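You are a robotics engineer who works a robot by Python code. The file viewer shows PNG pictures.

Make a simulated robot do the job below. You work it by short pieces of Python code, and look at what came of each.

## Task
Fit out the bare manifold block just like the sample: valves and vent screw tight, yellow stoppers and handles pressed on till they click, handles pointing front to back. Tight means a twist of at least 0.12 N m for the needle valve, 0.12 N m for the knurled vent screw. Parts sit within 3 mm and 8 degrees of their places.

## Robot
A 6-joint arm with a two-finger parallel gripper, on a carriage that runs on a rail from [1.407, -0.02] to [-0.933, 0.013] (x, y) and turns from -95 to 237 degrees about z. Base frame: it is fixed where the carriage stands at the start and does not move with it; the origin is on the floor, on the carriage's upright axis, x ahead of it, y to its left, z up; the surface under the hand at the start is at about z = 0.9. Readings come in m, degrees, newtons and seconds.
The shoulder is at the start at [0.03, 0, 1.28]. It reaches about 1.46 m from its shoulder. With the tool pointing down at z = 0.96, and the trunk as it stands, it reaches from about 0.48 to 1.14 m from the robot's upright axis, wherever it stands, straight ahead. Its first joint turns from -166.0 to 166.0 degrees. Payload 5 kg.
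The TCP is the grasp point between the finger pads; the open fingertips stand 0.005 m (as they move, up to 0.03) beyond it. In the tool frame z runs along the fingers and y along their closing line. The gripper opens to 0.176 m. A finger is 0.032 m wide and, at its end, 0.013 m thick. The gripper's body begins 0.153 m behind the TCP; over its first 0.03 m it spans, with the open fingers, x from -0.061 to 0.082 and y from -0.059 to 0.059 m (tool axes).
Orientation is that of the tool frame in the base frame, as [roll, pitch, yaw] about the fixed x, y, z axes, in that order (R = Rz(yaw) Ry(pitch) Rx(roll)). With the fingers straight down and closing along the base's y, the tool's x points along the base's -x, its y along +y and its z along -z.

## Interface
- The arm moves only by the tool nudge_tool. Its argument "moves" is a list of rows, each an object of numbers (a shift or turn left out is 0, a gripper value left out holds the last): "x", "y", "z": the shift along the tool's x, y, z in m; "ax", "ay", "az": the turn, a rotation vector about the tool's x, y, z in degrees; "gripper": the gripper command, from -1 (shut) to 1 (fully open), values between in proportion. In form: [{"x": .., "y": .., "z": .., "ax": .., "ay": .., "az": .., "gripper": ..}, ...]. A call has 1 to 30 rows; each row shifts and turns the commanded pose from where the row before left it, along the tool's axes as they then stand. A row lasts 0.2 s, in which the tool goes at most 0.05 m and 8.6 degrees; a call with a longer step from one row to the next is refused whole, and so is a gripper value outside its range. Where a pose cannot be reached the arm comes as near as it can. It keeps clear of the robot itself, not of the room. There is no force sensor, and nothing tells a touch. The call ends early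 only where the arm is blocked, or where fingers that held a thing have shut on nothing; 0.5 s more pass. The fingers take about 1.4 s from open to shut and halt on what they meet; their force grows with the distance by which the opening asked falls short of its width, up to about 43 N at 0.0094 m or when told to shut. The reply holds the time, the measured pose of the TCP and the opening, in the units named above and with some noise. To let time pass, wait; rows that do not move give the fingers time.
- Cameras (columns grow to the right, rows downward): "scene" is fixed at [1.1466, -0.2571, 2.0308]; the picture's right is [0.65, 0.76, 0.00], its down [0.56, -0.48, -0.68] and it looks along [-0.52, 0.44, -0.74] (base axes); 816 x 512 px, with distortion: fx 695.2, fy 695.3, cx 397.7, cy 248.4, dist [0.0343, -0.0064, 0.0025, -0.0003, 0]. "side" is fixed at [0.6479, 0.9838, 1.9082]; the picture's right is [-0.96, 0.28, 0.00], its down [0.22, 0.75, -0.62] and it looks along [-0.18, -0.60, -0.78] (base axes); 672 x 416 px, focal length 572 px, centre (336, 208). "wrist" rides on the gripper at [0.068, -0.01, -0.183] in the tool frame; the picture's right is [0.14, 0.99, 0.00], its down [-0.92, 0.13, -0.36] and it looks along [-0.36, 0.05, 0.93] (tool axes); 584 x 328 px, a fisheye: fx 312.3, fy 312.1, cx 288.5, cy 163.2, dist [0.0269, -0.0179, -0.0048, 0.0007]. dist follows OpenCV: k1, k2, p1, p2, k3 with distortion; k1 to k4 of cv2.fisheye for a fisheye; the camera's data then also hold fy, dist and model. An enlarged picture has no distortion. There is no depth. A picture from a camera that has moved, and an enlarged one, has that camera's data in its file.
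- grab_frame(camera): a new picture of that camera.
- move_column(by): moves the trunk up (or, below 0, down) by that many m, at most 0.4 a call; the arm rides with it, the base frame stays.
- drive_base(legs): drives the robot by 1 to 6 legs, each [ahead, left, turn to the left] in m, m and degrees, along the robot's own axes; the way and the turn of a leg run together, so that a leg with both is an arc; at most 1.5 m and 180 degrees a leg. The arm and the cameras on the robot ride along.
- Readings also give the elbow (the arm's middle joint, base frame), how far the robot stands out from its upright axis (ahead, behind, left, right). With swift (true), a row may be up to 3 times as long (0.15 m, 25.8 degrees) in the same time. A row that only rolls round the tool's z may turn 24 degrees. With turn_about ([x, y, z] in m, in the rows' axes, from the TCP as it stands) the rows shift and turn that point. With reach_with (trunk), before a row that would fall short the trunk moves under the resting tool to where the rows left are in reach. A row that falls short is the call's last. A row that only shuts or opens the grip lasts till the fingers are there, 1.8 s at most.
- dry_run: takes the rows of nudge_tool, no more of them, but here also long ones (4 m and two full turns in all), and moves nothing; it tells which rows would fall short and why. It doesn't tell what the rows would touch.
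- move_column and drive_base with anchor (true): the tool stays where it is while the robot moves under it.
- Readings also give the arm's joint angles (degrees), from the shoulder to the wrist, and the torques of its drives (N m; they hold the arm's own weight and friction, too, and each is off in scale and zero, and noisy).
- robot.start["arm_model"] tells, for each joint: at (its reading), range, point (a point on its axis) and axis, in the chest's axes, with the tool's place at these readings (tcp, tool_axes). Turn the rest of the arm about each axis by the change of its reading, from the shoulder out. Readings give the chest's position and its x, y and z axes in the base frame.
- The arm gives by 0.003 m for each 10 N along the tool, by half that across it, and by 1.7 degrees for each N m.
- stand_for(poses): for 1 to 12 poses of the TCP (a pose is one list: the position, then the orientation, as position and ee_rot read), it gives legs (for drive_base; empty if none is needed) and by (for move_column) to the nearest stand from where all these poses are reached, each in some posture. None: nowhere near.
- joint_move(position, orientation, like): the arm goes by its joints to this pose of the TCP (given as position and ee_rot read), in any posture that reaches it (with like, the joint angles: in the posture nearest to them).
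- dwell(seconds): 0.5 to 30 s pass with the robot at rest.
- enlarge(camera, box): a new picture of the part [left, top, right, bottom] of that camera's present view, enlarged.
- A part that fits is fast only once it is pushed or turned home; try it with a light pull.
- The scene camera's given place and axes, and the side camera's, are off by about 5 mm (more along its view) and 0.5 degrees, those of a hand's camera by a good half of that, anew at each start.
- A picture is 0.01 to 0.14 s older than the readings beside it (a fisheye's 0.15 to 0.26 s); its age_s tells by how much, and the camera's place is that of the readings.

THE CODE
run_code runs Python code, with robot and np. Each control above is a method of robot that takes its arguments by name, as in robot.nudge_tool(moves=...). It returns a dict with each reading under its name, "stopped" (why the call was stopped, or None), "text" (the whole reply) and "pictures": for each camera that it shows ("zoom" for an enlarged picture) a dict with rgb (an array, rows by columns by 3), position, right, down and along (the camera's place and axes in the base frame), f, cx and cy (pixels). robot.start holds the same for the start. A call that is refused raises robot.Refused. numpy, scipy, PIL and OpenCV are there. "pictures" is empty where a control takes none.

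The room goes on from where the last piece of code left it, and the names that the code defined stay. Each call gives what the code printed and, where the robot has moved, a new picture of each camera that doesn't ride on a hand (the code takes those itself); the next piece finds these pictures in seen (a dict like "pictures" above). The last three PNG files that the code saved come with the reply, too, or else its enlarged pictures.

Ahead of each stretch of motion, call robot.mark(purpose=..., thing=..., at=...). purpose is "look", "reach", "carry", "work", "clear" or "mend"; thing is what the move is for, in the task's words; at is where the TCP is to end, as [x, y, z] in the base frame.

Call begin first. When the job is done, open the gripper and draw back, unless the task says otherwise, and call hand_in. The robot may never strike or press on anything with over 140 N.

Request:
begin()

```text
The code runs in /workdir/runs/start0.
t: 0.0
position: [-0.0164, 0.7567, 0.9995]
ee_rot: [-180.0, 0.0, 180.0]
finger_gap: 0.176
joint angles: [-93.5, 43.9, 0.0, 106.0, 0.0, 30.1, 93.5]
joint torques: [-0.43, -66.76, 0.13, -12.89, -0.1, 0.21, 0.09]
elbow: [-0.0002, 0.4796, 1.7171]
trunk travel left (down, up): [-0.247, 0.103]
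robot x, y, heading: [-0.002, 0.0009, -0.2]
stands out: [1.639, 1.165, 0.876, 0.247]
chest position: [-0.0007, -0.0011, 1.2804]
chest axes: [[1.0, 0.0, 0.0], [0.0, 1.0, 0.0], [0.0, 0.0, 1.0]]
at 0 s; pictures: scene, side
```

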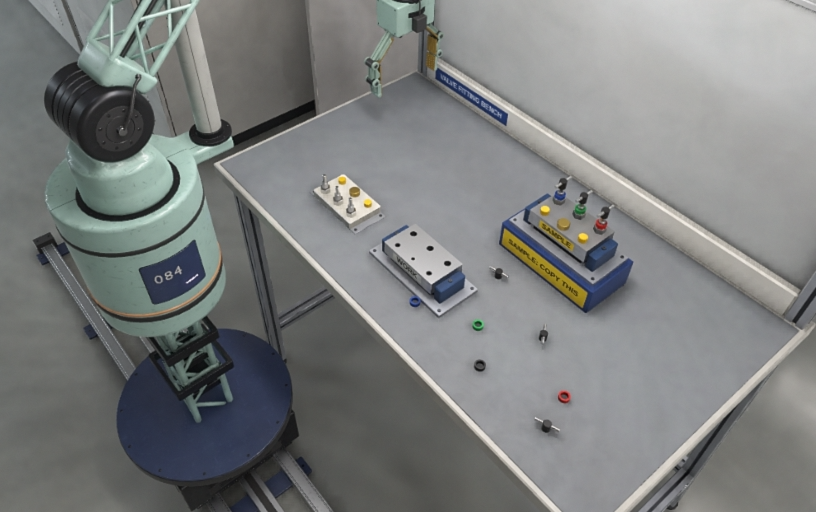

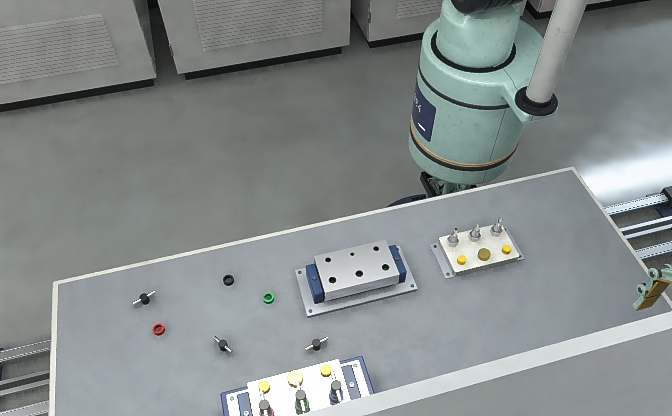

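```python
from PIL import Image
import json
print({k:v for k,v in robot.start.items() if k!='pictures'})
for c,p in robot.start['pictures'].items():
    print(c,{k:v for k,v in p.items() if k!='rgb'})
a=robot.enlarge(camera='scene',box=[490,165,640,315])
b=robot.enlarge(camera='scene',box=[295,160,405,240])
c=robot.enlarge(camera='scene',box=[360,215,496,325])
print({k:v for k,v in a['pictures']['zoom'].items() if k!='rgb'}, a['pictures']['zoom']['rgb'].shape)
print(a['text'])
```

```text
{'stopped': None, 'text': 't: 0.0\nposition: [-0.0164, 0.7567, 0.9995]\nee_rot: [-180.0, 0.0, 180.0]\nfinger_gap: 0.176\njoint angles: [-93.5, 43.9, 0.0, 106.0, 0.0, 30.1, 93.5]\njoint torques: [-0.43, -66.76, 0.13, -12.89, -0.1, 0.21, 0.09]\nelbow: [-0.0002, 0.4796, 1.7171]\ntrunk travel left (down, up): [-0.247, 0.103]\nrobot x, y, heading: [-0.002, 0.0009, -0.2]\nstands out: [1.639, 1.165, 0.876, 0.247]\nchest position: [-0.0007, -0.0011, 1.2804]\nchest axes: [[1.0, 0.0, 0.0], [0.0, 1.0, 0.0], [0.0, 0.0, 1.0]]', 't': 0.0, 'position': [-0.0164, 0.7567, 0.9995], 'ee_rot': [-180.0, 0.0, 180.0], 'finger_gap': 0.176, 'joint angles': [-93.5, 43.9, 0.0, 106.0, 0.0, 30.1, 93.5], 'joint torques': [-0.43, -66.76, 0.13, -12.89, -0.1, 0.21, 0.09], 'elbow': [-0.0002, 0.4796, 1.7171], 'trunk travel left (down, up)': [-0.247, 0.103], 'robot x, y, heading': [-0.002, 0.0009, -0.2], 'stands out': [1.639, 1.165, 0.876, 0.247], 'chest position': [-0.0007, -0.0011, 1.2804], 'chest axes': [[1.0, 0.0, 0.0], [0.0, 1.0, 0.0], [0.0, 0.0, 1.0]], 'arm_model': {'at': [-93.53, 43.89, 0.0, 105.98, 0.0, 30.13, 93.53], 'range': [[-164.0, 164.0], [-84.0, 118.0], [0.0, 0.0], [2.0, 147.0], [-164.0, 164.0], [-115.0, 115.0], [-172.0, 172.0]], 'point': [[0.03, 0.0, -0.178], [0.03, 0.0, 0.0], [0.0217, 0.1349, 0.1404], [0.0003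, 0.4819, 0.4369], [-0.0068, 0.5961, 0.3294], [-0.0167, 0.7564, 0.0527], [-0.0167, 0.7564, -0.0173]], 'axis': [[0.0, 0.0, -1.0], [-0.9981, -0.0616, 0.0], [0.0, 0.0, 0.0], [-0.9981, -0.0616, 0.0], [-0.0309, 0.5011, -0.8649], [-0.9981, -0.0616, 0.0], [0.0, 0.0001, -1.0]], 'slides': [False, False, False, False, False, False, False], 'tcp': [-0.0167, 0.7564, -0.2803], 'tool_axes': [[-1.0, -0.0001, 0.0], [-0.0001, 1.0, 0.0001], [0.0, 0.0001, -1.0]]}}
scene {'position': array([ 1.1466, -0.2571,  2.0308]), 'right': array([0.6465, 0.7629, 0.    ]), 'down': array([ 0.5627, -0.4768, -0.6753]), 'along': array([-0.5152,  0.4366, -0.7375]), 'f': 695.2, 'cx': 397.7, 'cy': 248.4, 'fy': 695.3, 'dist': array([ 0.0343, -0.0064,  0.0025, -0.0003,  0.    ]), 'model': 'radial', 'age_s': 0.021}
wrist {'position': array([-0.0839,  0.7456,  1.1824]), 'right': array([-0.1375,  0.9905,  0.0013]), 'down': array([0.9234, 0.1276, 0.3622]), 'along': array([ 0.3586,  0.0509, -0.9321]), 'f': 312.3, 'cx': 288.5, 'cy': 163.2, 'fy': 312.1, 'dist': array([ 0.0269, -0.0179, -0.0048,  0.0007]), 'model': 'fisheye', 'age_s': 0.203}
side {'position': array([0.6479, 0.9838, 1.9082]), 'right': array([-0.9589,  0.2838,  0.    ]), 'down': array([ 0.2222,  0.7509, -0.6219]), 'along': array([-0.1765, -0.5963, -0.7831]), 'f': 571.5, 'cx': 336.0, 'cy': 208.0, 'age_s': 0.028}
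{'position': array([ 1.1466, -0.2571,  2.0308]), 'right': array([0.6465, 0.7629, 0.    ]), 'down': array([ 0.5627, -0.4768, -0.6753]), 'along': array([-0.5152,  0.4366, -0.7375]), 'f': 2366.3, 'cx': -159.9, 'cy': 283.7, 'age_s': 0.021} (510, 816, 3)
3.40 times; it has an f, cx and cy of its own
at 0 s; pictures: 002_zoom.png, 003_zoom.png, 004_zoom.png
```

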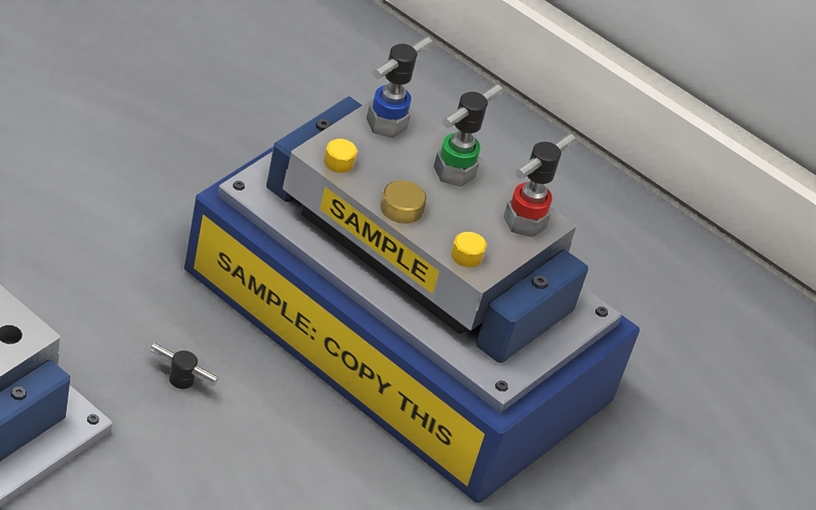

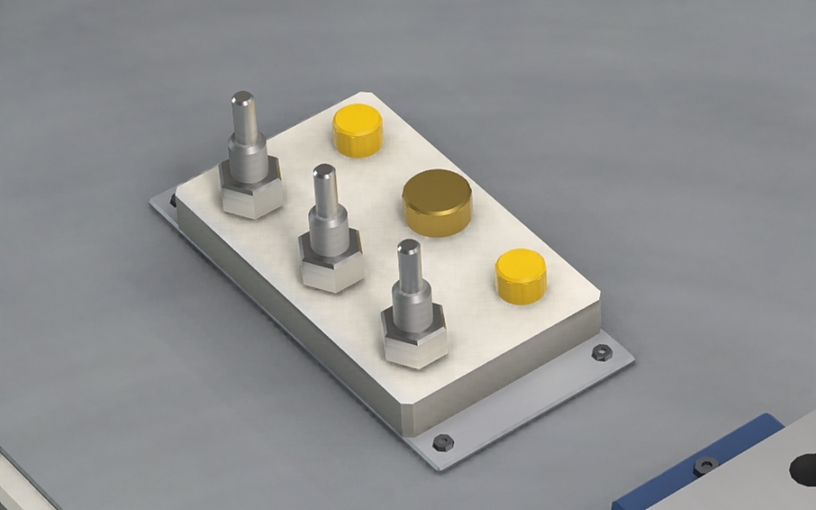

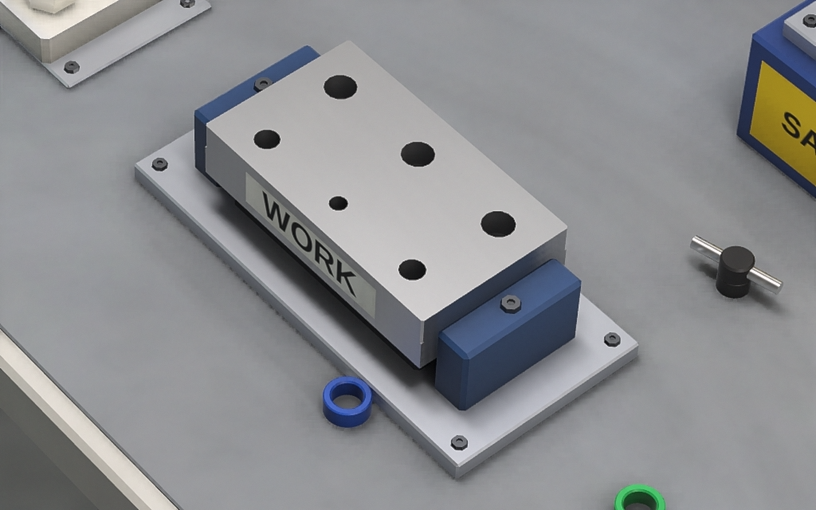

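```python
Z={}
Z['sc_sample']=a['pictures']['zoom'];Z['sc_tray']=b['pictures']['zoom'];Z['sc_work']=c['pictures']['zoom']
def en(name,cam,box):
    r=robot.enlarge(camera=cam,box=box); Z[name]=r['pictures']['zoom']; p=Z[name]
    print(name,p['f'],p['cx'],p['cy'],p['rgb'].shape); return p
en('sd_sample','side',[215,335,380,416])
en('sd_tray','side',[425,205,535,285])
en('sd_work','side',[290,230,425,322])
```

```text
sd_sample 2327.5 492.8 -431.1 (416, 672, 3)
sd_tray 2971.7 -412.8 15.6 (416, 672, 3)
sd_work 2584.1 238.8 -99.5 (416, 672, 3)
at 0 s; pictures: 005_zoom.png, 006_zoom.png, 007_zoom.png
```

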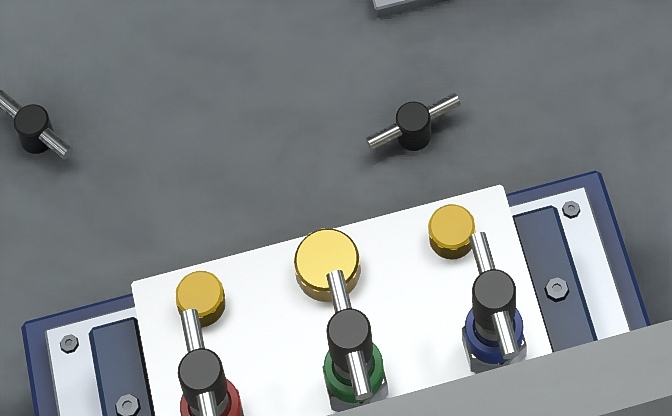

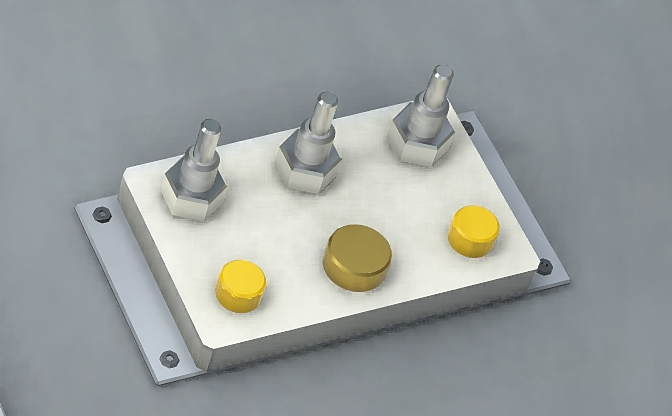

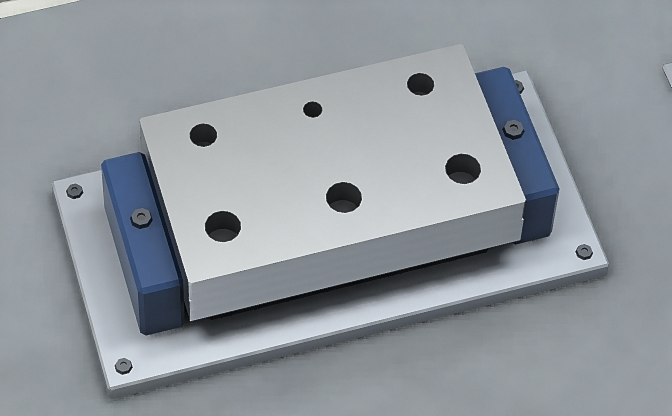

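```python
en('sc_loose','scene',[440,300,600,445])
en('sd_loose','side',[120,260,340,370])
Image.fromarray(Z['sc_loose']['rgb']).save('a1.png');Image.fromarray(Z['sd_loose']['rgb']).save('a2.png')
Image.fromarray(robot.start['pictures']['wrist']['rgb']).resize((1168,656)).save('a3.png')
```

```text
sc_loose 2455.3 -22.5 -181.1 (510, 816, 3)
sd_loose 1745.6 659.8 -118.8 (416, 672, 3)
at 0 s; pictures: a1.png, a2.png, a3.png
```

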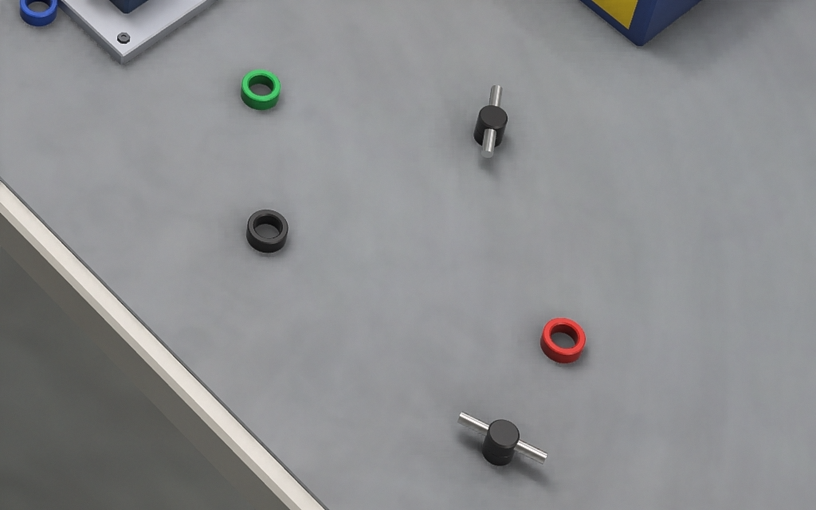

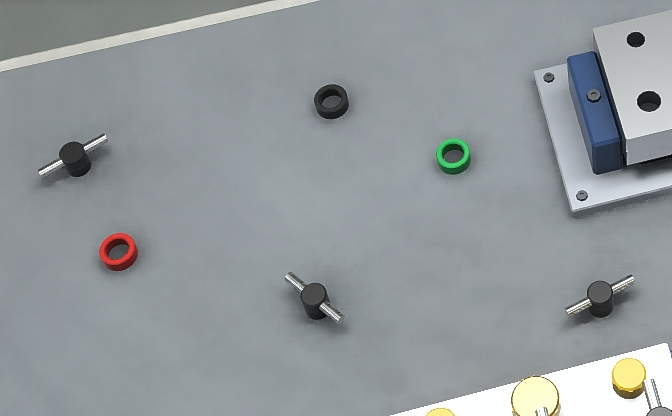

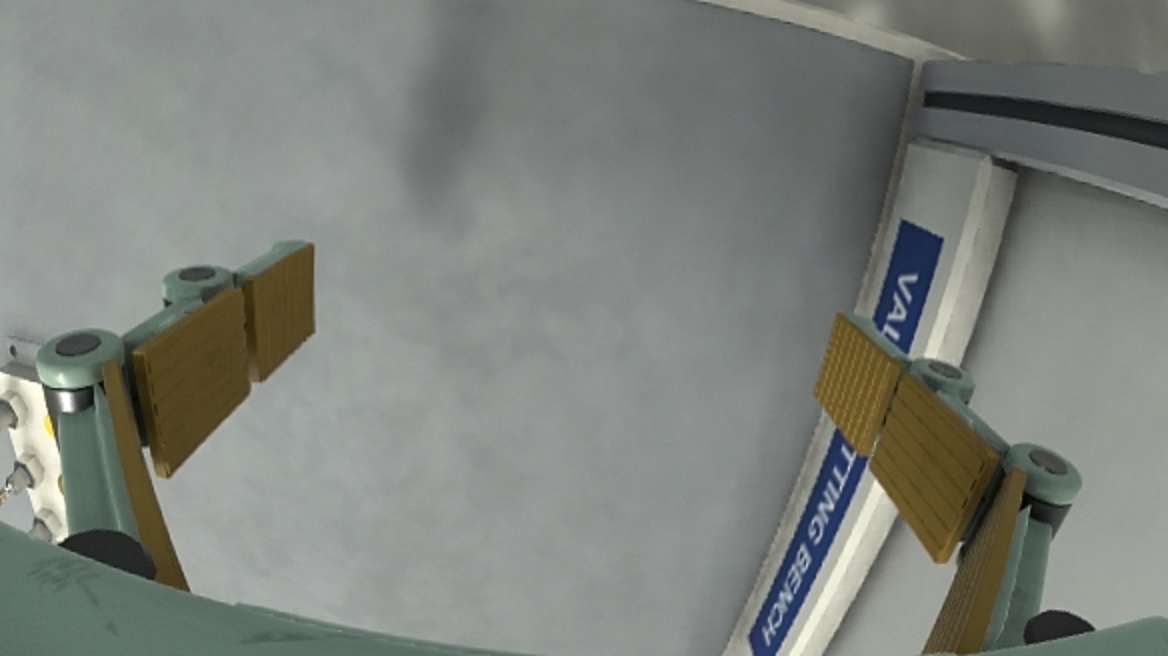

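```python
import cv2
from scipy.spatial.transform import Rotation as Rot
from scipy.optimize import least_squares
np.set_printoptions(precision=4,suppress=True,linewidth=160)
def axes(p):
    M=np.array([p['right'],p['down'],p['along']],float).T
    u,s,vt=np.linalg.svd(M); return u@vt
def ray(p,uv):
    K=np.array([[p['f'],0,p['cx']],[0,p.get('fy',p['f']),p['cy']],[0,0,1.]])
    pt=np.array([[uv]],float)
    if p.get('model')=='fisheye': n=cv2.fisheye.undistortPoints(pt,K,np.array(p['dist'],float))[0,0]
    elif 'dist' in p: n=cv2.undistortPoints(pt,K,np.array(p['dist'],float))[0,0]
    else: n=np.array([(uv[0]-p['cx'])/p['f'],(uv[1]-p['cy'])/p['f']])
    d=axes(p)@np.array([n[0],n[1],1.]); return np.array(p['position'],float),d/np.linalg.norm(d)
def proj(p,X):
    X=np.atleast_2d(np.array(X,float)); c=(X-np.array(p['position']))@axes(p)
    K=np.array([[p['f'],0,p['cx']],[0,p.get('fy',p['f']),p['cy']],[0,0,1.]])
    if p.get('model')=='fisheye': r=cv2.fisheye.projectPoints(c[None],np.zeros(3),np.zeros(3),K,np.array(p['dist'],float))[0][0]
    elif 'dist' in p: r=cv2.projectPoints(c,np.zeros(3),np.zeros(3),K,np.array(p['dist'],float))[0][:,0]
    else: r=c[:,:2]/c[:,2:]*p['f']+[p['cx'],p['cy']]
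    return r if len(r)>1 else r[0]
def tri(obs):
    A=np.zeros((3,3));b=np.zeros(3);R=[ray(p,uv) for p,uv in obs]
    for o,d in R:
        P=np.eye(3)-np.outer(d,d);A+=P;b+=P@o
    X=np.linalg.solve(A,b)
    return X,[float(np.round(np.linalg.norm(np.cross(X-o,d))*1000,2)) for o,d in R]
def onz(p,uv,z):
    o,d=ray(p,uv);return o+d*(z-o[2])/d[2]
pairs={
'hV1':('sc_work',(340,87),'sd_work',(463,168)),
'hV2':('sc_work',(417.5,154),'sd_work',(344,197)),
'hV3':('sc_work',(498,224),'sd_work',(222.5,226)),
'hS1':('sc_work',(266.5,139),'sd_work',(420.5,84)),
'hX':('sc_work',(338,203),'sd_work',(312.5,109)),
'hS2':('sc_work',(412,269.5),'sd_work',(203,135)),
'wb1':('sc_work',(459,441),'sd_work',(74.5,190)),
'wb2':('sc_work',(612,338),'sd_work',(123.5,365.5)),
'wb3':('sc_work',(511,302),'sd_work',(141,216)),
'V1top':('sc_tray',(243,96),'sd_tray',(444,70)),
'V2top':('sc_tray',(324,169),'sd_tray',(328,97)),
'V3top':('sc_tray',(409,245),'sd_tray',(210.5,124)),
'S1top':('sc_tray',(358,122),'sd_tray',(476,223)),
'Xtop':('sc_tray',(437,193),'sd_tray',(359,249)),
'S2top':('sc_tray',(521.5,267),'sd_tray',(242,278)),
'tb1':('sc_tray',(443,441),'sd_tray',(101.5,213.5)),
'tb2':('sc_tray',(602,351),'sd_tray',(169.5,358)),
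'green':('sc_loose',(260.5,85),'sd_loose',(453.5,153.5)),
'black':('sc_loose',(267,226),'sd_loose',(331,98)),
'red':('sc_loose',(563.5,336),'sd_loose',(118,249)),
'H3':('sc_loose',(503,433),'sd_loose',(71.5,152)),
'H2':('sc_loose',(492.5,117),'sd_loose',(313.5,294)),
'H1':('sc_work',(737,259),'sd_loose',(600,291)),
'sS1':('sc_sample',(341.5,150),'sd_sample',(451.5,226)),
'sX':('sc_sample',(404,195),'sd_sample',(326.5,259)),
'sS2':('sc_sample',(470,244),'sd_sample',(200,292)),
'sH1':('sc_sample',(403.5,51),'sd_sample',(494,289)),
'sH2':('sc_sample',(474,100),'sd_sample',(349,328)),
'sH3':('sc_sample',(547,151),'sd_sample',(200.5,368)),
}
T={}
for k,(a,ua,b,ub) in pairs.items():
    X,e=tri([(Z[a],ua),(Z[b],ub)]);T[k]=X;print(k,X,e)
print('blue',onz(Z['sc_work'],(347,396),0.91))
```

```text
hV1 [0.3843 0.4309 0.9579] [1.86, 1.86]
hV2 [0.4383 0.4301 0.9577] [1.86, 1.86]
hV3 [0.4925 0.4291 0.9576] [1.87, 1.87]
hS1 [0.3875 0.384  0.958 ] [1.73, 1.73]
hX [0.4376 0.3831 0.958 ] [1.81, 1.81]
hS2 [0.4876 0.3823 0.9577] [1.81, 1.81]
wb1 [0.5431 0.3622 0.9071] [1.77, 1.77]
wb2 [0.5446 0.4542 0.9065] [1.7, 1.7]
wb3 [0.5233 0.4086 0.9479] [1.96, 1.96]
V1top [0.1179 0.3916 0.967 ] [1.64, 1.64]
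V2top [0.1678 0.3906 0.9668] [1.57, 1.57]
V3top [0.218  0.3897 0.9667] [1.79, 1.79]
S1top [0.1184 0.44   0.9271] [1.91, 1.91]
Xtop [0.1687 0.4382 0.9275] [1.73, 1.73]
S2top [0.2188 0.4376 0.9272] [1.85, 1.85]
tb1 [0.249  0.3771 0.9008] [1.41, 1.41]
tb2 [0.25   0.4491 0.9005] [1.52, 1.52]
green [0.617  0.3997 0.9041] [1.82, 1.82]
black [0.6866 0.3356 0.9048] [1.84, 1.84]
red [0.8342 0.4063 0.9036] [1.91, 1.91]
H3 [0.8542 0.3343 0.9144] [1.74, 1.74]
H2 [0.7205 0.4767 0.9137] [1.87, 1.87]
H1 [0.552  0.5251 0.9145] [2.11, 2.11]
sS1 [0.5619 0.6309 1.0371] [2.05, 2.05]
sX [0.6117 0.63   1.0375] [1.79, 1.79]
sS2 [0.6618 0.6289 1.0368] [2.3, 2.3]
sH1 [0.5586 0.6783 1.0868] [1.93, 1.93]
sH2 [0.6126 0.6772 1.0863] [2.22, 2.22]
sH3 [0.6667 0.676  1.0858] [2.3, 2.3]
blue [0.4963 0.3401 0.91  ]
at 0 s; pictures: none, as the robot has not moved
```

```python
en('sc_hand0','scene',[340,0,476,100])
en('sd_hand0','side',[572,250,672,320])
def pose(x,y,z,yaw=180): return [x,y,z,-180,0,yaw]
for P in ([pose(.118,.39,.94),pose(.118,.39,1.08),pose(.49,.38,1.0),pose(.854,.334,.93),pose(.854,.334,1.08),pose(.834,.406,.93)],
          [pose(.118,.39,.94),pose(.118,.39,1.08),pose(.49,.38,1.0)],
          [pose(.854,.334,.93),pose(.854,.334,1.08),pose(.834,.406,.93),pose(.384,.43,1.0)]):
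    print(robot.stand_for(poses=P)['text'])
```

```text
sc_hand0 3560.2 355.1 1269.6 (510, 816, 3)
sd_hand0 3396.2 -1324.8 -249.6 (416, 672, 3)
legs: None
by: None
legs: [[-0.1361, 0.0019, 0.0]]
by: 0.1
legs: []
by: 0.0
at 0 s; pictures: scene, side, 010_zoom.png, 011_zoom.png
```

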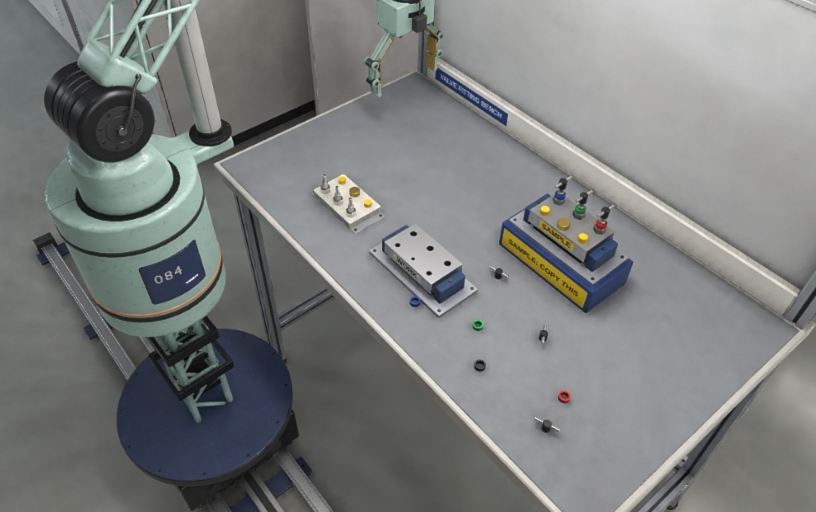

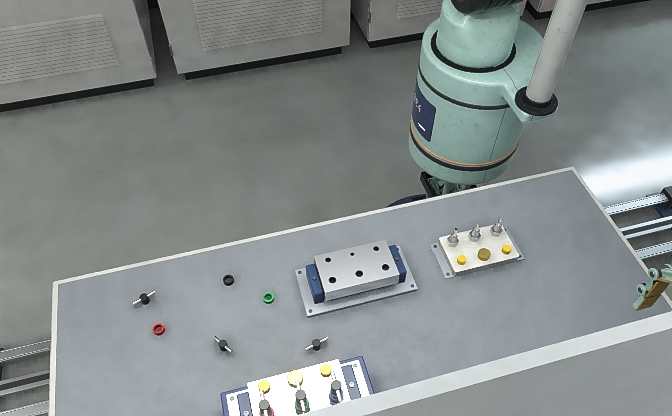

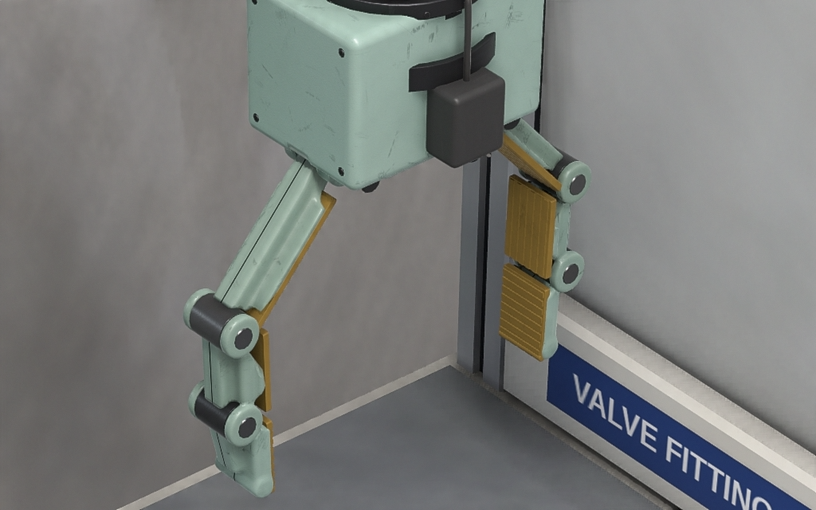

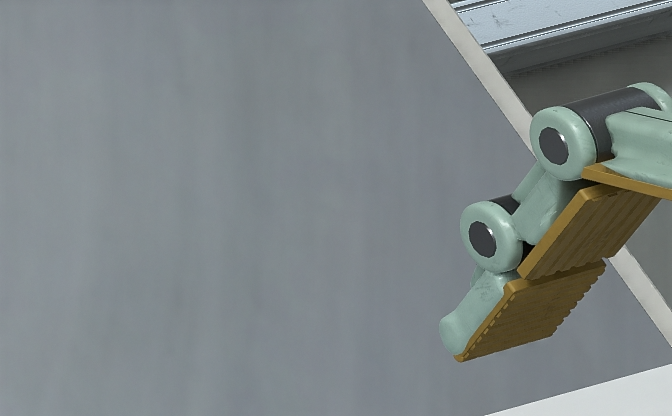

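```python
def Rof(e): return Rot.from_euler('xyz',e,degrees=True).as_matrix()
P0=np.array(robot.start['position']);R0=Rof(robot.start['ee_rot'])
tool=lambda X,P=P0,R=R0:(np.array(X)-P)@R
for n,ua,ub in [('knuck1',(243,339),(553.5,146)),('knuck2',(247,428),(482,239)),('tip pad +x',(272,491),(461,361)),('pad top',(271,424),(526,286)),('mid pad top',(268.5,334),(592,196))]:
    X,e=tri([(Z['sc_hand0'],ua),(Z['sd_hand0'],ub)]);print(n,tool(X),e)
def onplane(p,uv,n,X0):
    o,d=ray(p,uv);n=np.array(n,float);return o+d*((np.array(X0)-o)@n)/(d@n)
W0=robot.start['pictures']['wrist']
for n,uv,s in [('L tip a',(313/2,242/2),-1),('L tip b',(314/2,332/2),-1),('L top a',(255/2,280/2),-1),('L top b',(260/2,381/2),-1),('R tip a',(838/2,313/2),1),('R tip b',(814/2,393/2),1),('R top a',(901/2,362/2),1),('R top b',(863/2,455/2),1)]:
    print(n,tool(onplane(W0,uv,[0,1,0],P0+[0,s*.088,0])))
for n,uv in [('k1',(577,184)),('k2',(571,272))]:
    print(n,tool(onplane(Z['sc_hand0'],uv,[1,0,0],P0+[.02,0,0])))
for n,uv in [('k1',(243,339)),('k2',(247,428)),('base',(368,178)),('base',(510,115))]:
    print(n,tool(onplane(Z['sc_hand0'],uv,[1,0,0],P0+[.02,0,0])))
en('w_L0','wrist',[90,100,200,200]);en('w_R0','wrist',[380,140,490,240])
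en('sc_sample6','scene',[530,170,630,255])
```

```text
knuck1 [-0.0128 -0.1098 -0.0879] [1.47, 1.47]
knuck2 [-0.0128 -0.1088 -0.0379] [1.49, 1.49]
tip pad +x [-0.0099 -0.0919  0.0078] [1.5, 1.5]
pad top [-0.0088 -0.0925 -0.0329] [3.65, 3.65]
mid pad top [-0.0109 -0.0937 -0.084 ] [2.63, 2.63]
L tip a [ 0.0141 -0.088   0.0002]
L tip b [-0.0171 -0.088   0.0006]
L top a [ 0.0139 -0.088  -0.04  ]
L top b [-0.0153 -0.088  -0.0406]
R tip a [0.011  0.088  0.0088]
R tip b [-0.0202  0.088   0.009 ]
R top a [ 0.0135  0.088  -0.0379]
R top b [-0.0186  0.088  -0.0356]
k1 [-0.02    0.0992 -0.0914]
k2 [-0.02    0.0982 -0.0423]
k1 [-0.02   -0.1143 -0.092 ]
k2 [-0.02   -0.1133 -0.0423]
base [-0.02   -0.0373 -0.1466]
base [-0.02    0.0522 -0.1461]
w_L0 1294.2 960.2 356.6 (584, 584, 3)
w_R0 1265.4 -381.8 162.4 (584, 584, 3)
sc_sample6 4177.8 -685.0 470.9 (510, 816, 3)
at 0 s; pictures: 016_zoom.png, 017_zoom.png, 018_zoom.png
```

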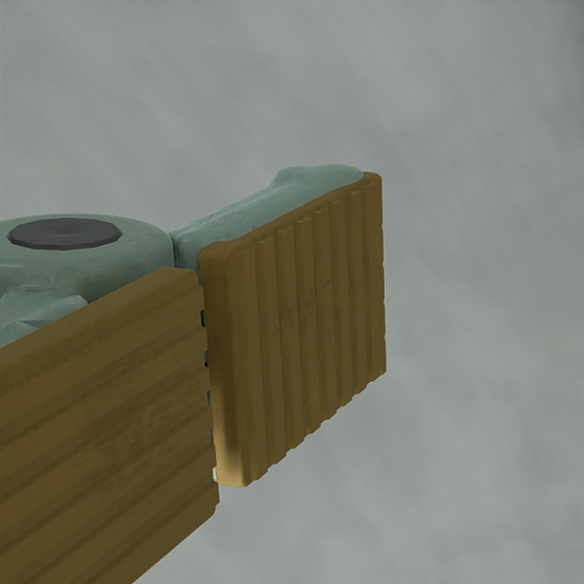

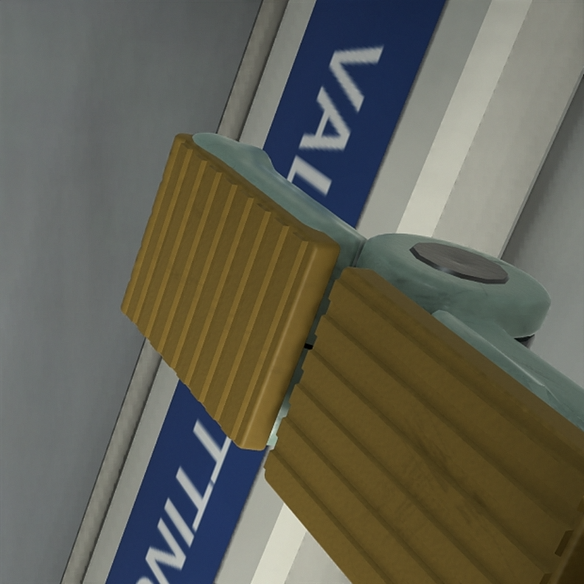

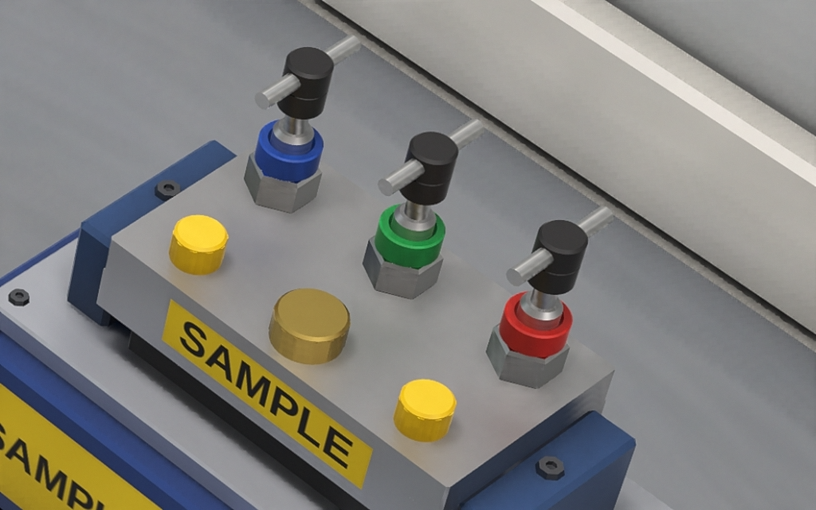

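```python
r=robot.grab_frame(camera='wrist');print(r.keys(),r['text']);
for i in range(4):
    r=robot.grab_frame(camera='wrist');p=r['pictures']['wrist'];print(p['position'],p['right'],p['along'])
print(robot.dry_run(moves=[{'x':-0.185,'y':-0.319}])['text'])
S0=robot.start['pictures']['scene']
for uv in [(418,72),(215,165),(800,330)]: print(onz(S0,uv,0.896))
en('sc_tray6','scene',[318,175,380,220]);en('sd_tray6','side',[445,215,515,268])
```

```text
dict_keys(['stopped', 'text', 'taken', 'pictures']) taken
[-0.0839  0.7456  1.1824] [-0.1375  0.9905  0.0013] [ 0.3586  0.0509 -0.9321]
[-0.0839  0.7456  1.1824] [-0.1375  0.9905  0.0013] [ 0.3586  0.0509 -0.9321]
[-0.0839  0.7456  1.1824] [-0.1375  0.9905  0.0013] [ 0.3586  0.0509 -0.9321]
[-0.0839  0.7456  1.1824] [-0.1375  0.9905  0.0013] [ 0.3586  0.0509 -0.9321]
would fall short: row 1 (row 1: the arm would meet the robot's body; short by 0.359 m and 0.0 degrees; the last pose is in reach with the trunk moved by 0.05 m; with reach_with the robot looks for a place from which the rows are in reach)
[-0.1341  0.9049  0.896 ]
[-0.1534  0.2506  0.896 ]
[1.0348 0.8819 0.896 ]
sc_tray6 7867.5 958.9 831.0 (510, 816, 3)
sd_tray6 4485.5 -794.3 -54.9 (416, 672, 3)
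at 0 s; pictures: scene, side, 025_zoom.png, 026_zoom.png
```

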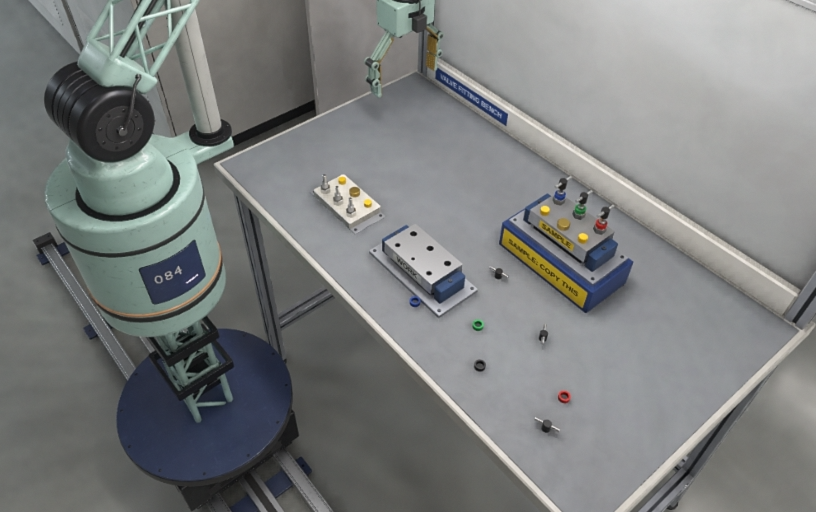

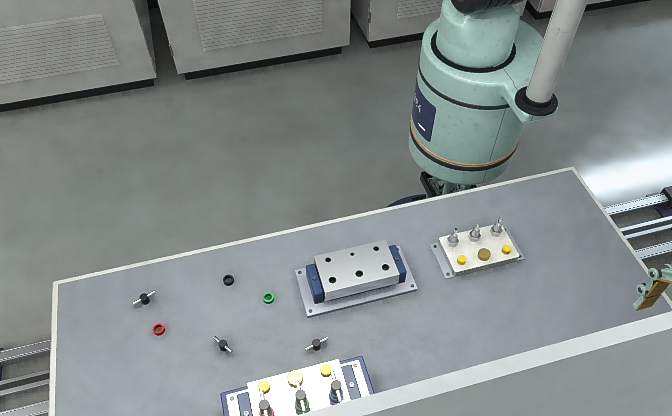

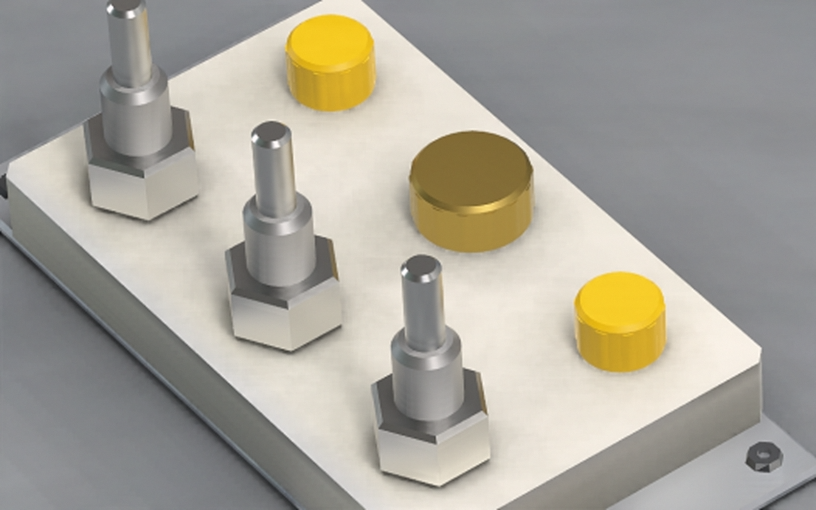

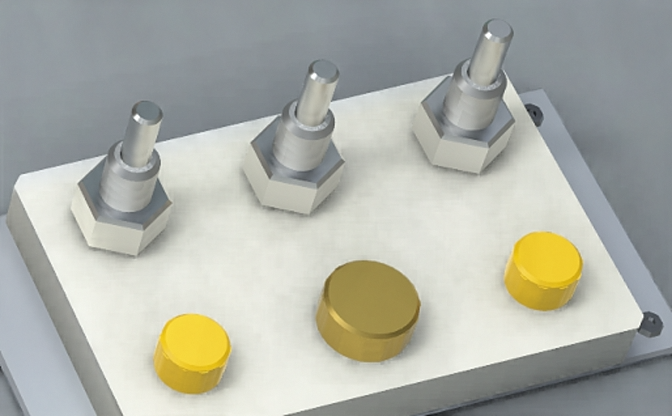

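```python
def Rdown(yaw): return Rof([180,0,yaw])
def relrow(Pa,Ra,Pb,Rb,g=None):
    d=Ra.T@(np.array(Pb)-np.array(Pa)); w=Rot.from_matrix(Ra.T@Rb).as_rotvec(degrees=True)
    r=dict(x=float(d[0]),y=float(d[1]),z=float(d[2]),ax=float(w[0]),ay=float(w[1]),az=float(w[2]))
    if g is not None: r['gripper']=float(g)
    return r
for cx in [-0.15,-0.19,-0.22,-0.26]:
    for (x,y,z,yaw) in [(0.118,0.39,0.94,200),(0.118,0.39,1.05,200),(0.118,0.39,1.05,300),(0.854,0.334,0.93,180),(0.854,0.334,1.05,180),(0.834,0.406,0.925,180)]:
        mid=np.array([0.45,0.5,1.05])
        t=robot.dry_run(moves=[relrow(P0,R0,mid,R0),relrow(mid,R0,[x-cx,y,z],Rdown(yaw))])['text']
        print(cx,(x,y,z,yaw),t[:150])
# hex orientation
for nm,pts in [('V1',[(91,172),(148,181),(196,151)]),('V2',[(230,297),(290,312),(340,282)]),('V3',[(379,430),(440,446),(489,416)])]:
    q=np.array([onz(Z['sc_tray6'],u,0.928) for u in pts]);d=np.diff(q,axis=0)
    print(nm,np.degrees(np.arctan2(d[:,1],d[:,0])),np.linalg.norm(d,axis=1), np.degrees(np.arctan2(*(q[2]-q[0])[1::-1])),np.linalg.norm(q[2]-q[0]))
for nm,pts in [('V1',[(419,107),(441,143),(488,147),(515,116)]),('V2',[(246,148),(271,183),(319,187),(345,155)]),('V3',[(77,187),(97,224),(145,229),(172,198)])]:
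    q=np.array([onz(Z['sd_tray6'],u,0.928) for u in pts]);d=np.diff(q,axis=0)
    print(nm,np.degrees(np.arctan2(d[:,1],d[:,0])),np.linalg.norm(d,axis=1), np.degrees(np.arctan2(*(q[3]-q[0])[1::-1])),np.linalg.norm(q[3]-q[0]))
```

```text
-0.15 (0.118, 0.39, 0.94, 200) would fall short: row 1, 2 (row 1: the arm would meet the robot's body; short by 0.491 m and 0.0 degrees; another posture of the arm reaches the last 
-0.15 (0.118, 0.39, 1.05, 200) would fall short: row 1, 2 (row 1: the arm would meet the robot's body; short by 0.491 m and 0.0 degrees; the last pose is in reach with the trunk mov
-0.15 (0.118, 0.39, 1.05, 300) would fall short: row 1, 2 (row 1: the arm would meet the robot's body; short by 0.491 m and 0.0 degrees; the last pose is in reach with the trunk mov
-0.15 (0.854, 0.334, 0.93, 180) would fall short: row 1, 2 (row 1: the arm would meet the robot's body; short by 0.491 m and 0.0 degrees; another posture of the arm reaches the last 
-0.15 (0.854, 0.334, 1.05, 180) would fall short: row 1, 2 (row 1: the arm would meet the robot's body; short by 0.491 m and 0.0 degrees; another posture of the arm reaches the last 
-0.15 (0.834, 0.406, 0.925, 180) would fall short: row 1, 2 (row 1: the arm would meet the robot's body; short by 0.491 m and 0.0 degrees; another posture of the arm reaches the last 
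-0.19 (0.118, 0.39, 0.94, 200) would fall short: row 1, 2 (row 1: the arm would meet the robot's body; short by 0.491 m and 0.0 degrees; another posture of the arm reaches the last 
-0.19 (0.118, 0.39, 1.05, 200) would fall short: row 1, 2 (row 1: the arm would meet the robot's body; short by 0.491 m and 0.0 degrees; the last pose is in reach with the trunk mov
-0.19 (0.118, 0.39, 1.05, 300) would fall short: row 1, 2 (row 1: the arm would meet the robot's body; short by 0.491 m and 0.0 degrees; the last pose is in reach with the trunk mov
-0.19 (0.854, 0.334, 0.93, 180) would fall short: row 1, 2 (row 1: the arm would meet the robot's body; short by 0.491 m and 0.0 degrees; another posture of the arm reaches the last 
-0.19 (0.854, 0.334, 1.05, 180) would fall short: row 1, 2 (row 1: the arm would meet the robot's body; short by 0.491 m and 0.0 degrees; another posture of the arm reaches the last 
-0.19 (0.834, 0.406, 0.925, 180) would fall short: row 1, 2 (row 1: the arm would meet the robot's body; short by 0.491 m and 0.0 degrees; another posture of the arm reaches the last 
-0.22 (0.118, 0.39, 0.94, 200) would fall short: row 1, 2 (row 1: the arm would meet the robot's body; short by 0.491 m and 0.0 degrees; another posture of the arm reaches the last 
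-0.22 (0.118, 0.39, 1.05, 200) would fall short: row 1, 2 (row 1: the arm would meet the robot's body; short by 0.491 m and 0.0 degrees; another posture of the arm reaches the last 
-0.22 (0.118, 0.39, 1.05, 300) would fall short: row 1, 2 (row 1: the arm would meet the robot's body; short by 0.491 m and 0.0 degrees; another posture of the arm reaches the last 
-0.22 (0.854, 0.334, 0.93, 180) would fall short: row 1, 2 (row 1: the arm would meet the robot's body; short by 0.491 m and 0.0 degrees; another posture of the arm reaches the last 
-0.22 (0.854, 0.334, 1.05, 180) would fall short: row 1, 2 (row 1: the arm would meet the robot's body; short by 0.491 m and 0.0 degrees; another posture of the arm reaches the last 
-0.22 (0.834, 0.406, 0.925, 180) would fall short: row 1, 2 (row 1: the arm would meet the robot's body; short by 0.491 m and 0.0 degrees; another posture of the arm reaches the last 
-0.26 (0.118, 0.39, 0.94, 200) would fall short: row 1, 2 (row 1: the arm would meet the robot's body; short by 0.491 m and 0.0 degrees; another posture of the arm reaches the last 
-0.26 (0.118, 0.39, 1.05, 200) would fall short: row 1, 2 (row 1: the arm would meet the robot's body; short by 0.491 m and 0.0 degrees; another posture of the arm reaches the last 
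-0.26 (0.118, 0.39, 1.05, 300) would fall short: row 1, 2 (row 1: the arm would meet the robot's body; short by 0.491 m and 0.0 degrees; another posture of the arm reaches the last 
-0.26 (0.854, 0.334, 0.93, 180) would fall short: row 1, 2 (row 1: the arm would meet the robot's body; short by 0.491 m and 0.0 degrees; no clear posture reaches the last pose from 
-0.26 (0.854, 0.334, 1.05, 180) would fall short: row 1, 2 (row 1: the arm would meet the robot's body; short by 0.491 m and 0.0 degrees; no clear posture reaches the last pose from 
-0.26 (0.834, 0.406, 0.925, 180) would fall short: row 1, 2 (row 1: the arm would meet the robot's body; short by 0.491 m and 0.0 degrees; no clear posture reaches the last pose from 
V1 [36.8825 94.1222] [0.0122 0.013 ] 66.43620593452746 0.022131686130153636
V2 [30.2572 92.0596] [0.0132 0.0131] 61.01096225468599 0.022492717614898072
V3 [29.6073 91.838 ] [0.0132 0.0127] 60.074194197207454 0.022129353633773045
V1 [  91.4694  157.4115 -147.97  ] [0.0127 0.0125 0.0138] 156.744917010351 0.025672470206205434
V2 [  97.0335  157.5953 -145.765 ] [0.0126 0.0127 0.0136] 158.47006146330352 0.0264039826318333
V3 [  91.291   156.1765 -146.7363] [0.0127 0.0127 0.0132] 155.3056791452597 0.02519758791765014
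at 0 s; pictures: scene, side
```

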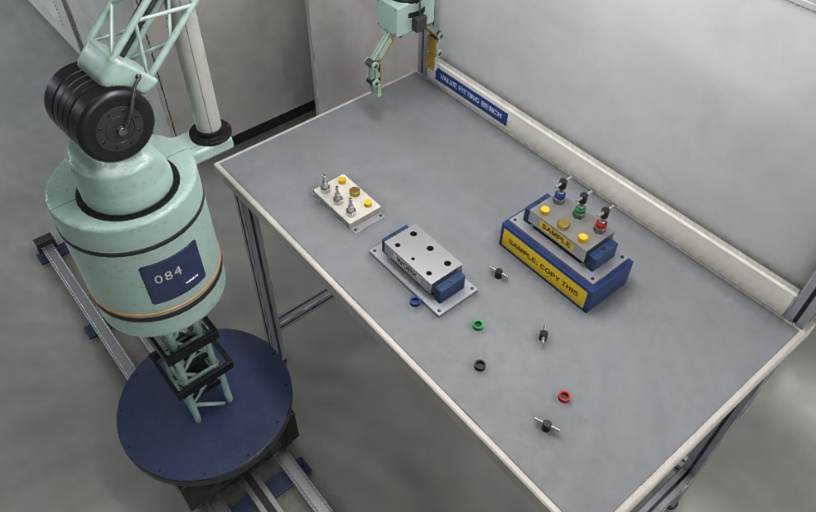

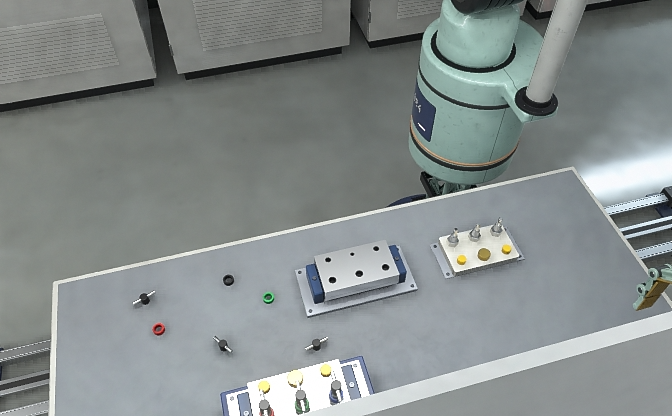

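```python
D0=robot.start['pictures']['side']
print(tri([(S0,(207,133)),(D0,(536,100))]))
print(tri([(S0,(184,0)),(D0,(570,0))]))
for d in [(.02,0,0),(-.02,0,0),(0,.02,0),(0,-.02,0),(0,0,.02),(0.05,0,0),(0.1,0,0),(0.2,0,0),(0.4,0,0),(0,-.1,0),(0,-.2,0),(0,0,.1),(-.1,0,0)]:
    print(d,robot.dry_run(moves=[relrow(P0,R0,P0+d,R0)])['text'])
en('sc_rob','scene',[20,0,300,200]);en('sd_rob','side',[390,0,640,190])
```

```text
(array([-0.0295,  0.2025,  1.0941]), [0.2, 0.2])
(array([-0.0145,  0.2265,  1.3715]), [23.95, 23.95])
(0.02, 0, 0) every row is in reach
(-0.02, 0, 0) would fall short: row 1 (row 1: the arm would meet the robot's body; short by 0.017 m and 0.0 degrees; no clear posture reaches the last pose from here; it does with the tool turned by [-11.0, 11.0, 0.0] degrees about the base axes; with reach_with the robot looks for a place from which the rows are in reach)
(0, 0.02, 0) every row is in reach
(0, -0.02, 0) would fall short: row 1 (row 1: the arm would meet the robot's body; short by 0.012 m and 0.0 degrees; no clear posture reaches the last pose from here; it does with the tool turned by [-11.0, 11.0, 0.0] degrees about the base axes; with reach_with the robot looks for a place from which the rows are in reach)
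(0, 0, 0.02) would fall short: row 1 (row 1: the arm would meet the robot's body; short by 0.015 m and 0.0 degrees; the last pose is in reach with the trunk moved by 0.05 m; with reach_with the robot looks for a place from which the rows are in reach)
(0.05, 0, 0) every row is in reach
(0.1, 0, 0) every row is in reach
(0.2, 0, 0) every row is in reach
(0.4, 0, 0) every row is in reach
(0, -0.1, 0) would fall short: row 1 (row 1: the arm would meet the robot's body; short by 0.094 m and 0.0 degrees; no clear posture reaches the last pose from here; it does with the tool turned by [-15.0, 0.0, 0.0] degrees about the base axes; with reach_with the robot looks for a place from which the rows are in reach)
(0, -0.2, 0) would fall short: row 1 (row 1: the arm would meet the robot's body; short by 0.194 m and 0.0 degrees; no clear posture reaches the last pose from here; it does with the tool turned by [-30.0, 0.0, 0.0] degrees about the base axes; with reach_with the robot looks for a place from which the rows are in reach)
(0, 0, 0.1) would fall short: row 1 (row 1: the arm would meet the robot's body; short by 0.096 m and 0.0 degrees; the last pose is in reach with the trunk moved by 0.1 m; with reach_with the robot looks for a place from which the rows are in reach)
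(-0.1, 0, 0) would fall short: row 1 (row 1: the arm would meet the robot's body; short by 0.097 m and 0.0 degrees; no clear posture reaches the last pose from here; it does with the tool turned by [0.0, 30.0, 0.0] degrees about the base axes; with reach_with the robot looks for a place from which the rows are in reach)
sc_rob 1777.9 1010.7 633.7 (510, 816, 3)
sd_rob 1251.2 -55.9 455.4 (416, 672, 3)
at 0 s; pictures: scene, side, 066_zoom.png, 067_zoom.png
```

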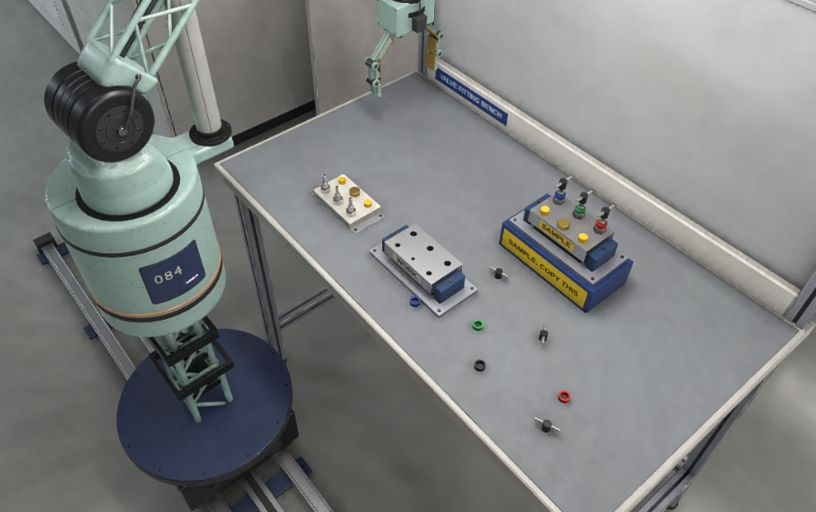

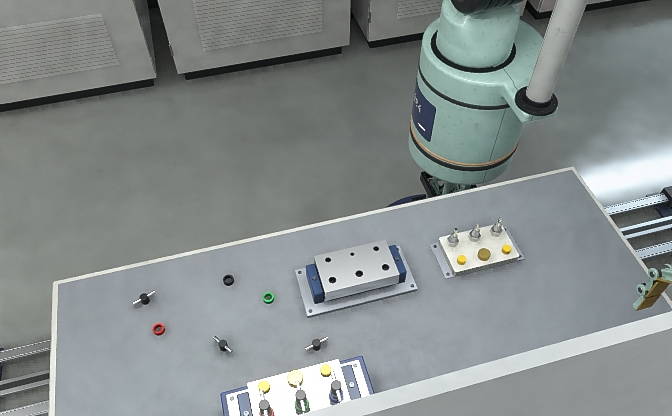

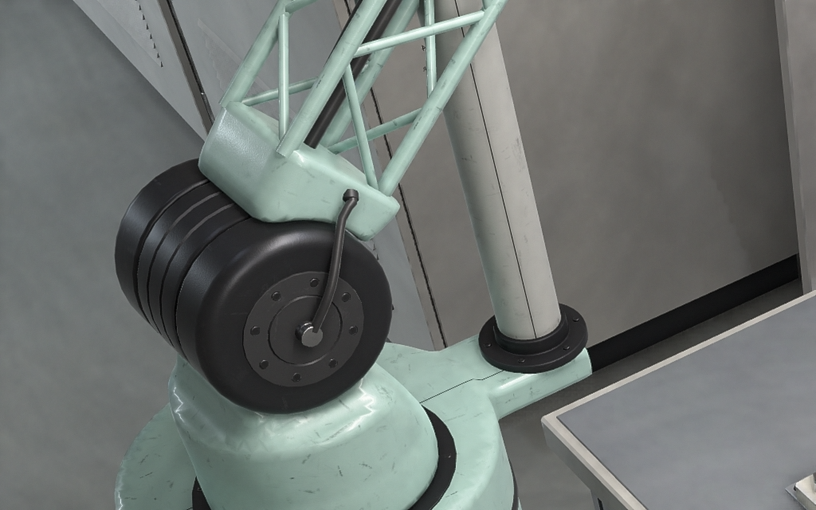

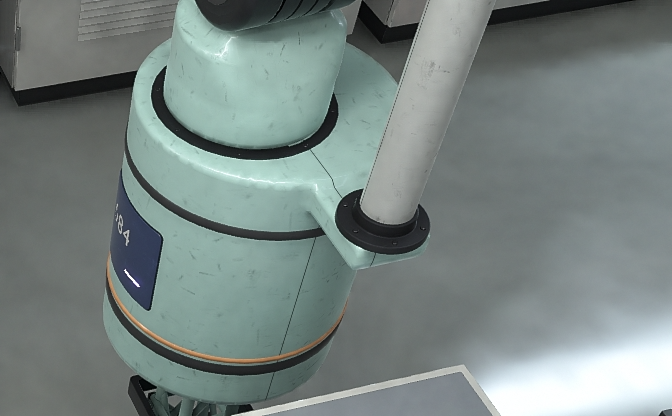

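```python
for cx in [-0.17,-0.20,-0.22]:
    for (x,y,z,yaw) in [(0.118,0.39,0.94,200),(0.118,0.39,1.02,200),(0.118,0.39,1.05,200),(0.118,0.39,1.05,300),(0.118,0.44,1.05,270),(0.168,0.44,1.08,270),(0.854,0.334,0.93,180),(0.854,0.334,1.05,180),(0.834,0.406,0.925,180)]:
        m0=P0+[-cx,0,0];mid=np.array([0.45,0.5,1.05])
        t=robot.dry_run(moves=[relrow(P0,R0,m0,R0),relrow(m0,R0,mid,R0),relrow(mid,R0,[x-cx,y,z],Rdown(yaw))])['text']
        print(cx,(x,y,z,yaw),t[:150])
```

```text
-0.17 (0.118, 0.39, 0.94, 200) every row is in reach
-0.17 (0.118, 0.39, 1.02, 200) would fall short: row 3 (row 3: the arm would meet the robot's body; short by 0.022 m and 2.0 degrees; the last pose is in reach with the trunk moved 
-0.17 (0.118, 0.39, 1.05, 200) would fall short: row 3 (row 3: the arm would meet the robot's body; short by 0.064 m and 7.0 degrees; the last pose is in reach with the trunk moved 
-0.17 (0.118, 0.39, 1.05, 300) would fall short: row 3 (row 3: the arm would meet the robot's body; short by 0.062 m and 38.0 degrees; the last pose is in reach with the trunk moved
-0.17 (0.118, 0.44, 1.05, 270) would fall short: row 3 (row 3: the arm would meet the robot's body; short by 0.061 m and 33.0 degrees; the last pose is in reach with the trunk moved
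-0.17 (0.168, 0.44, 1.08, 270) would fall short: row 3 (row 3: the arm would meet the robot's body; short by 0.034 m and 23.0 degrees; the last pose is in reach with the trunk moved
-0.17 (0.854, 0.334, 0.93, 180) every row is in reach
-0.17 (0.854, 0.334, 1.05, 180) every row is in reach
-0.17 (0.834, 0.406, 0.925, 180) every row is in reach
-0.2 (0.118, 0.39, 0.94, 200) every row is in reach
-0.2 (0.118, 0.39, 1.02, 200) every row is in reach
-0.2 (0.118, 0.39, 1.05, 200) would fall short: row 3 (row 3: the arm would meet the robot's body; short by 0.028 m and 3.0 degrees; the last pose is in reach with the trunk moved 
-0.2 (0.118, 0.39, 1.05, 300) would fall short: row 3 (row 3: the arm would meet the robot's body; short by 0.022 m and 17.0 degrees; the last pose is in reach with the trunk moved
-0.2 (0.118, 0.44, 1.05, 270) would fall short: row 3 (row 3: the arm would meet the robot's body; short by 0.028 m and 17.0 degrees; the last pose is in reach with the trunk moved
-0.2 (0.168, 0.44, 1.08, 270) would fall short: row 3 (row 3: the arm would meet the robot's body; short by 0.006 m and 5.0 degrees; the last pose is in reach with the trunk moved 
-0.2 (0.854, 0.334, 0.93, 180) every row is in reach
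-0.2 (0.854, 0.334, 1.05, 180) every row is in reach
-0.2 (0.834, 0.406, 0.925, 180) every row is in reach
-0.22 (0.118, 0.39, 0.94, 200) every row is in reach
-0.22 (0.118, 0.39, 1.02, 200) every row is in reach
-0.22 (0.118, 0.39, 1.05, 200) every row is in reach
-0.22 (0.118, 0.39, 1.05, 300) every row is in reach
-0.22 (0.118, 0.44, 1.05, 270) would fall short: row 3 (row 3: the arm would meet the robot's body; short by 0.005 m and 4.0 degrees; the last pose is in reach with the trunk moved 
-0.22 (0.168, 0.44, 1.08, 270) every row is in reach
-0.22 (0.854, 0.334, 0.93, 180) every row is in reach
-0.22 (0.854, 0.334, 1.05, 180) every row is in reach
-0.22 (0.834, 0.406, 0.925, 180) every row is in reach
at 0 s; pictures: scene, side
```

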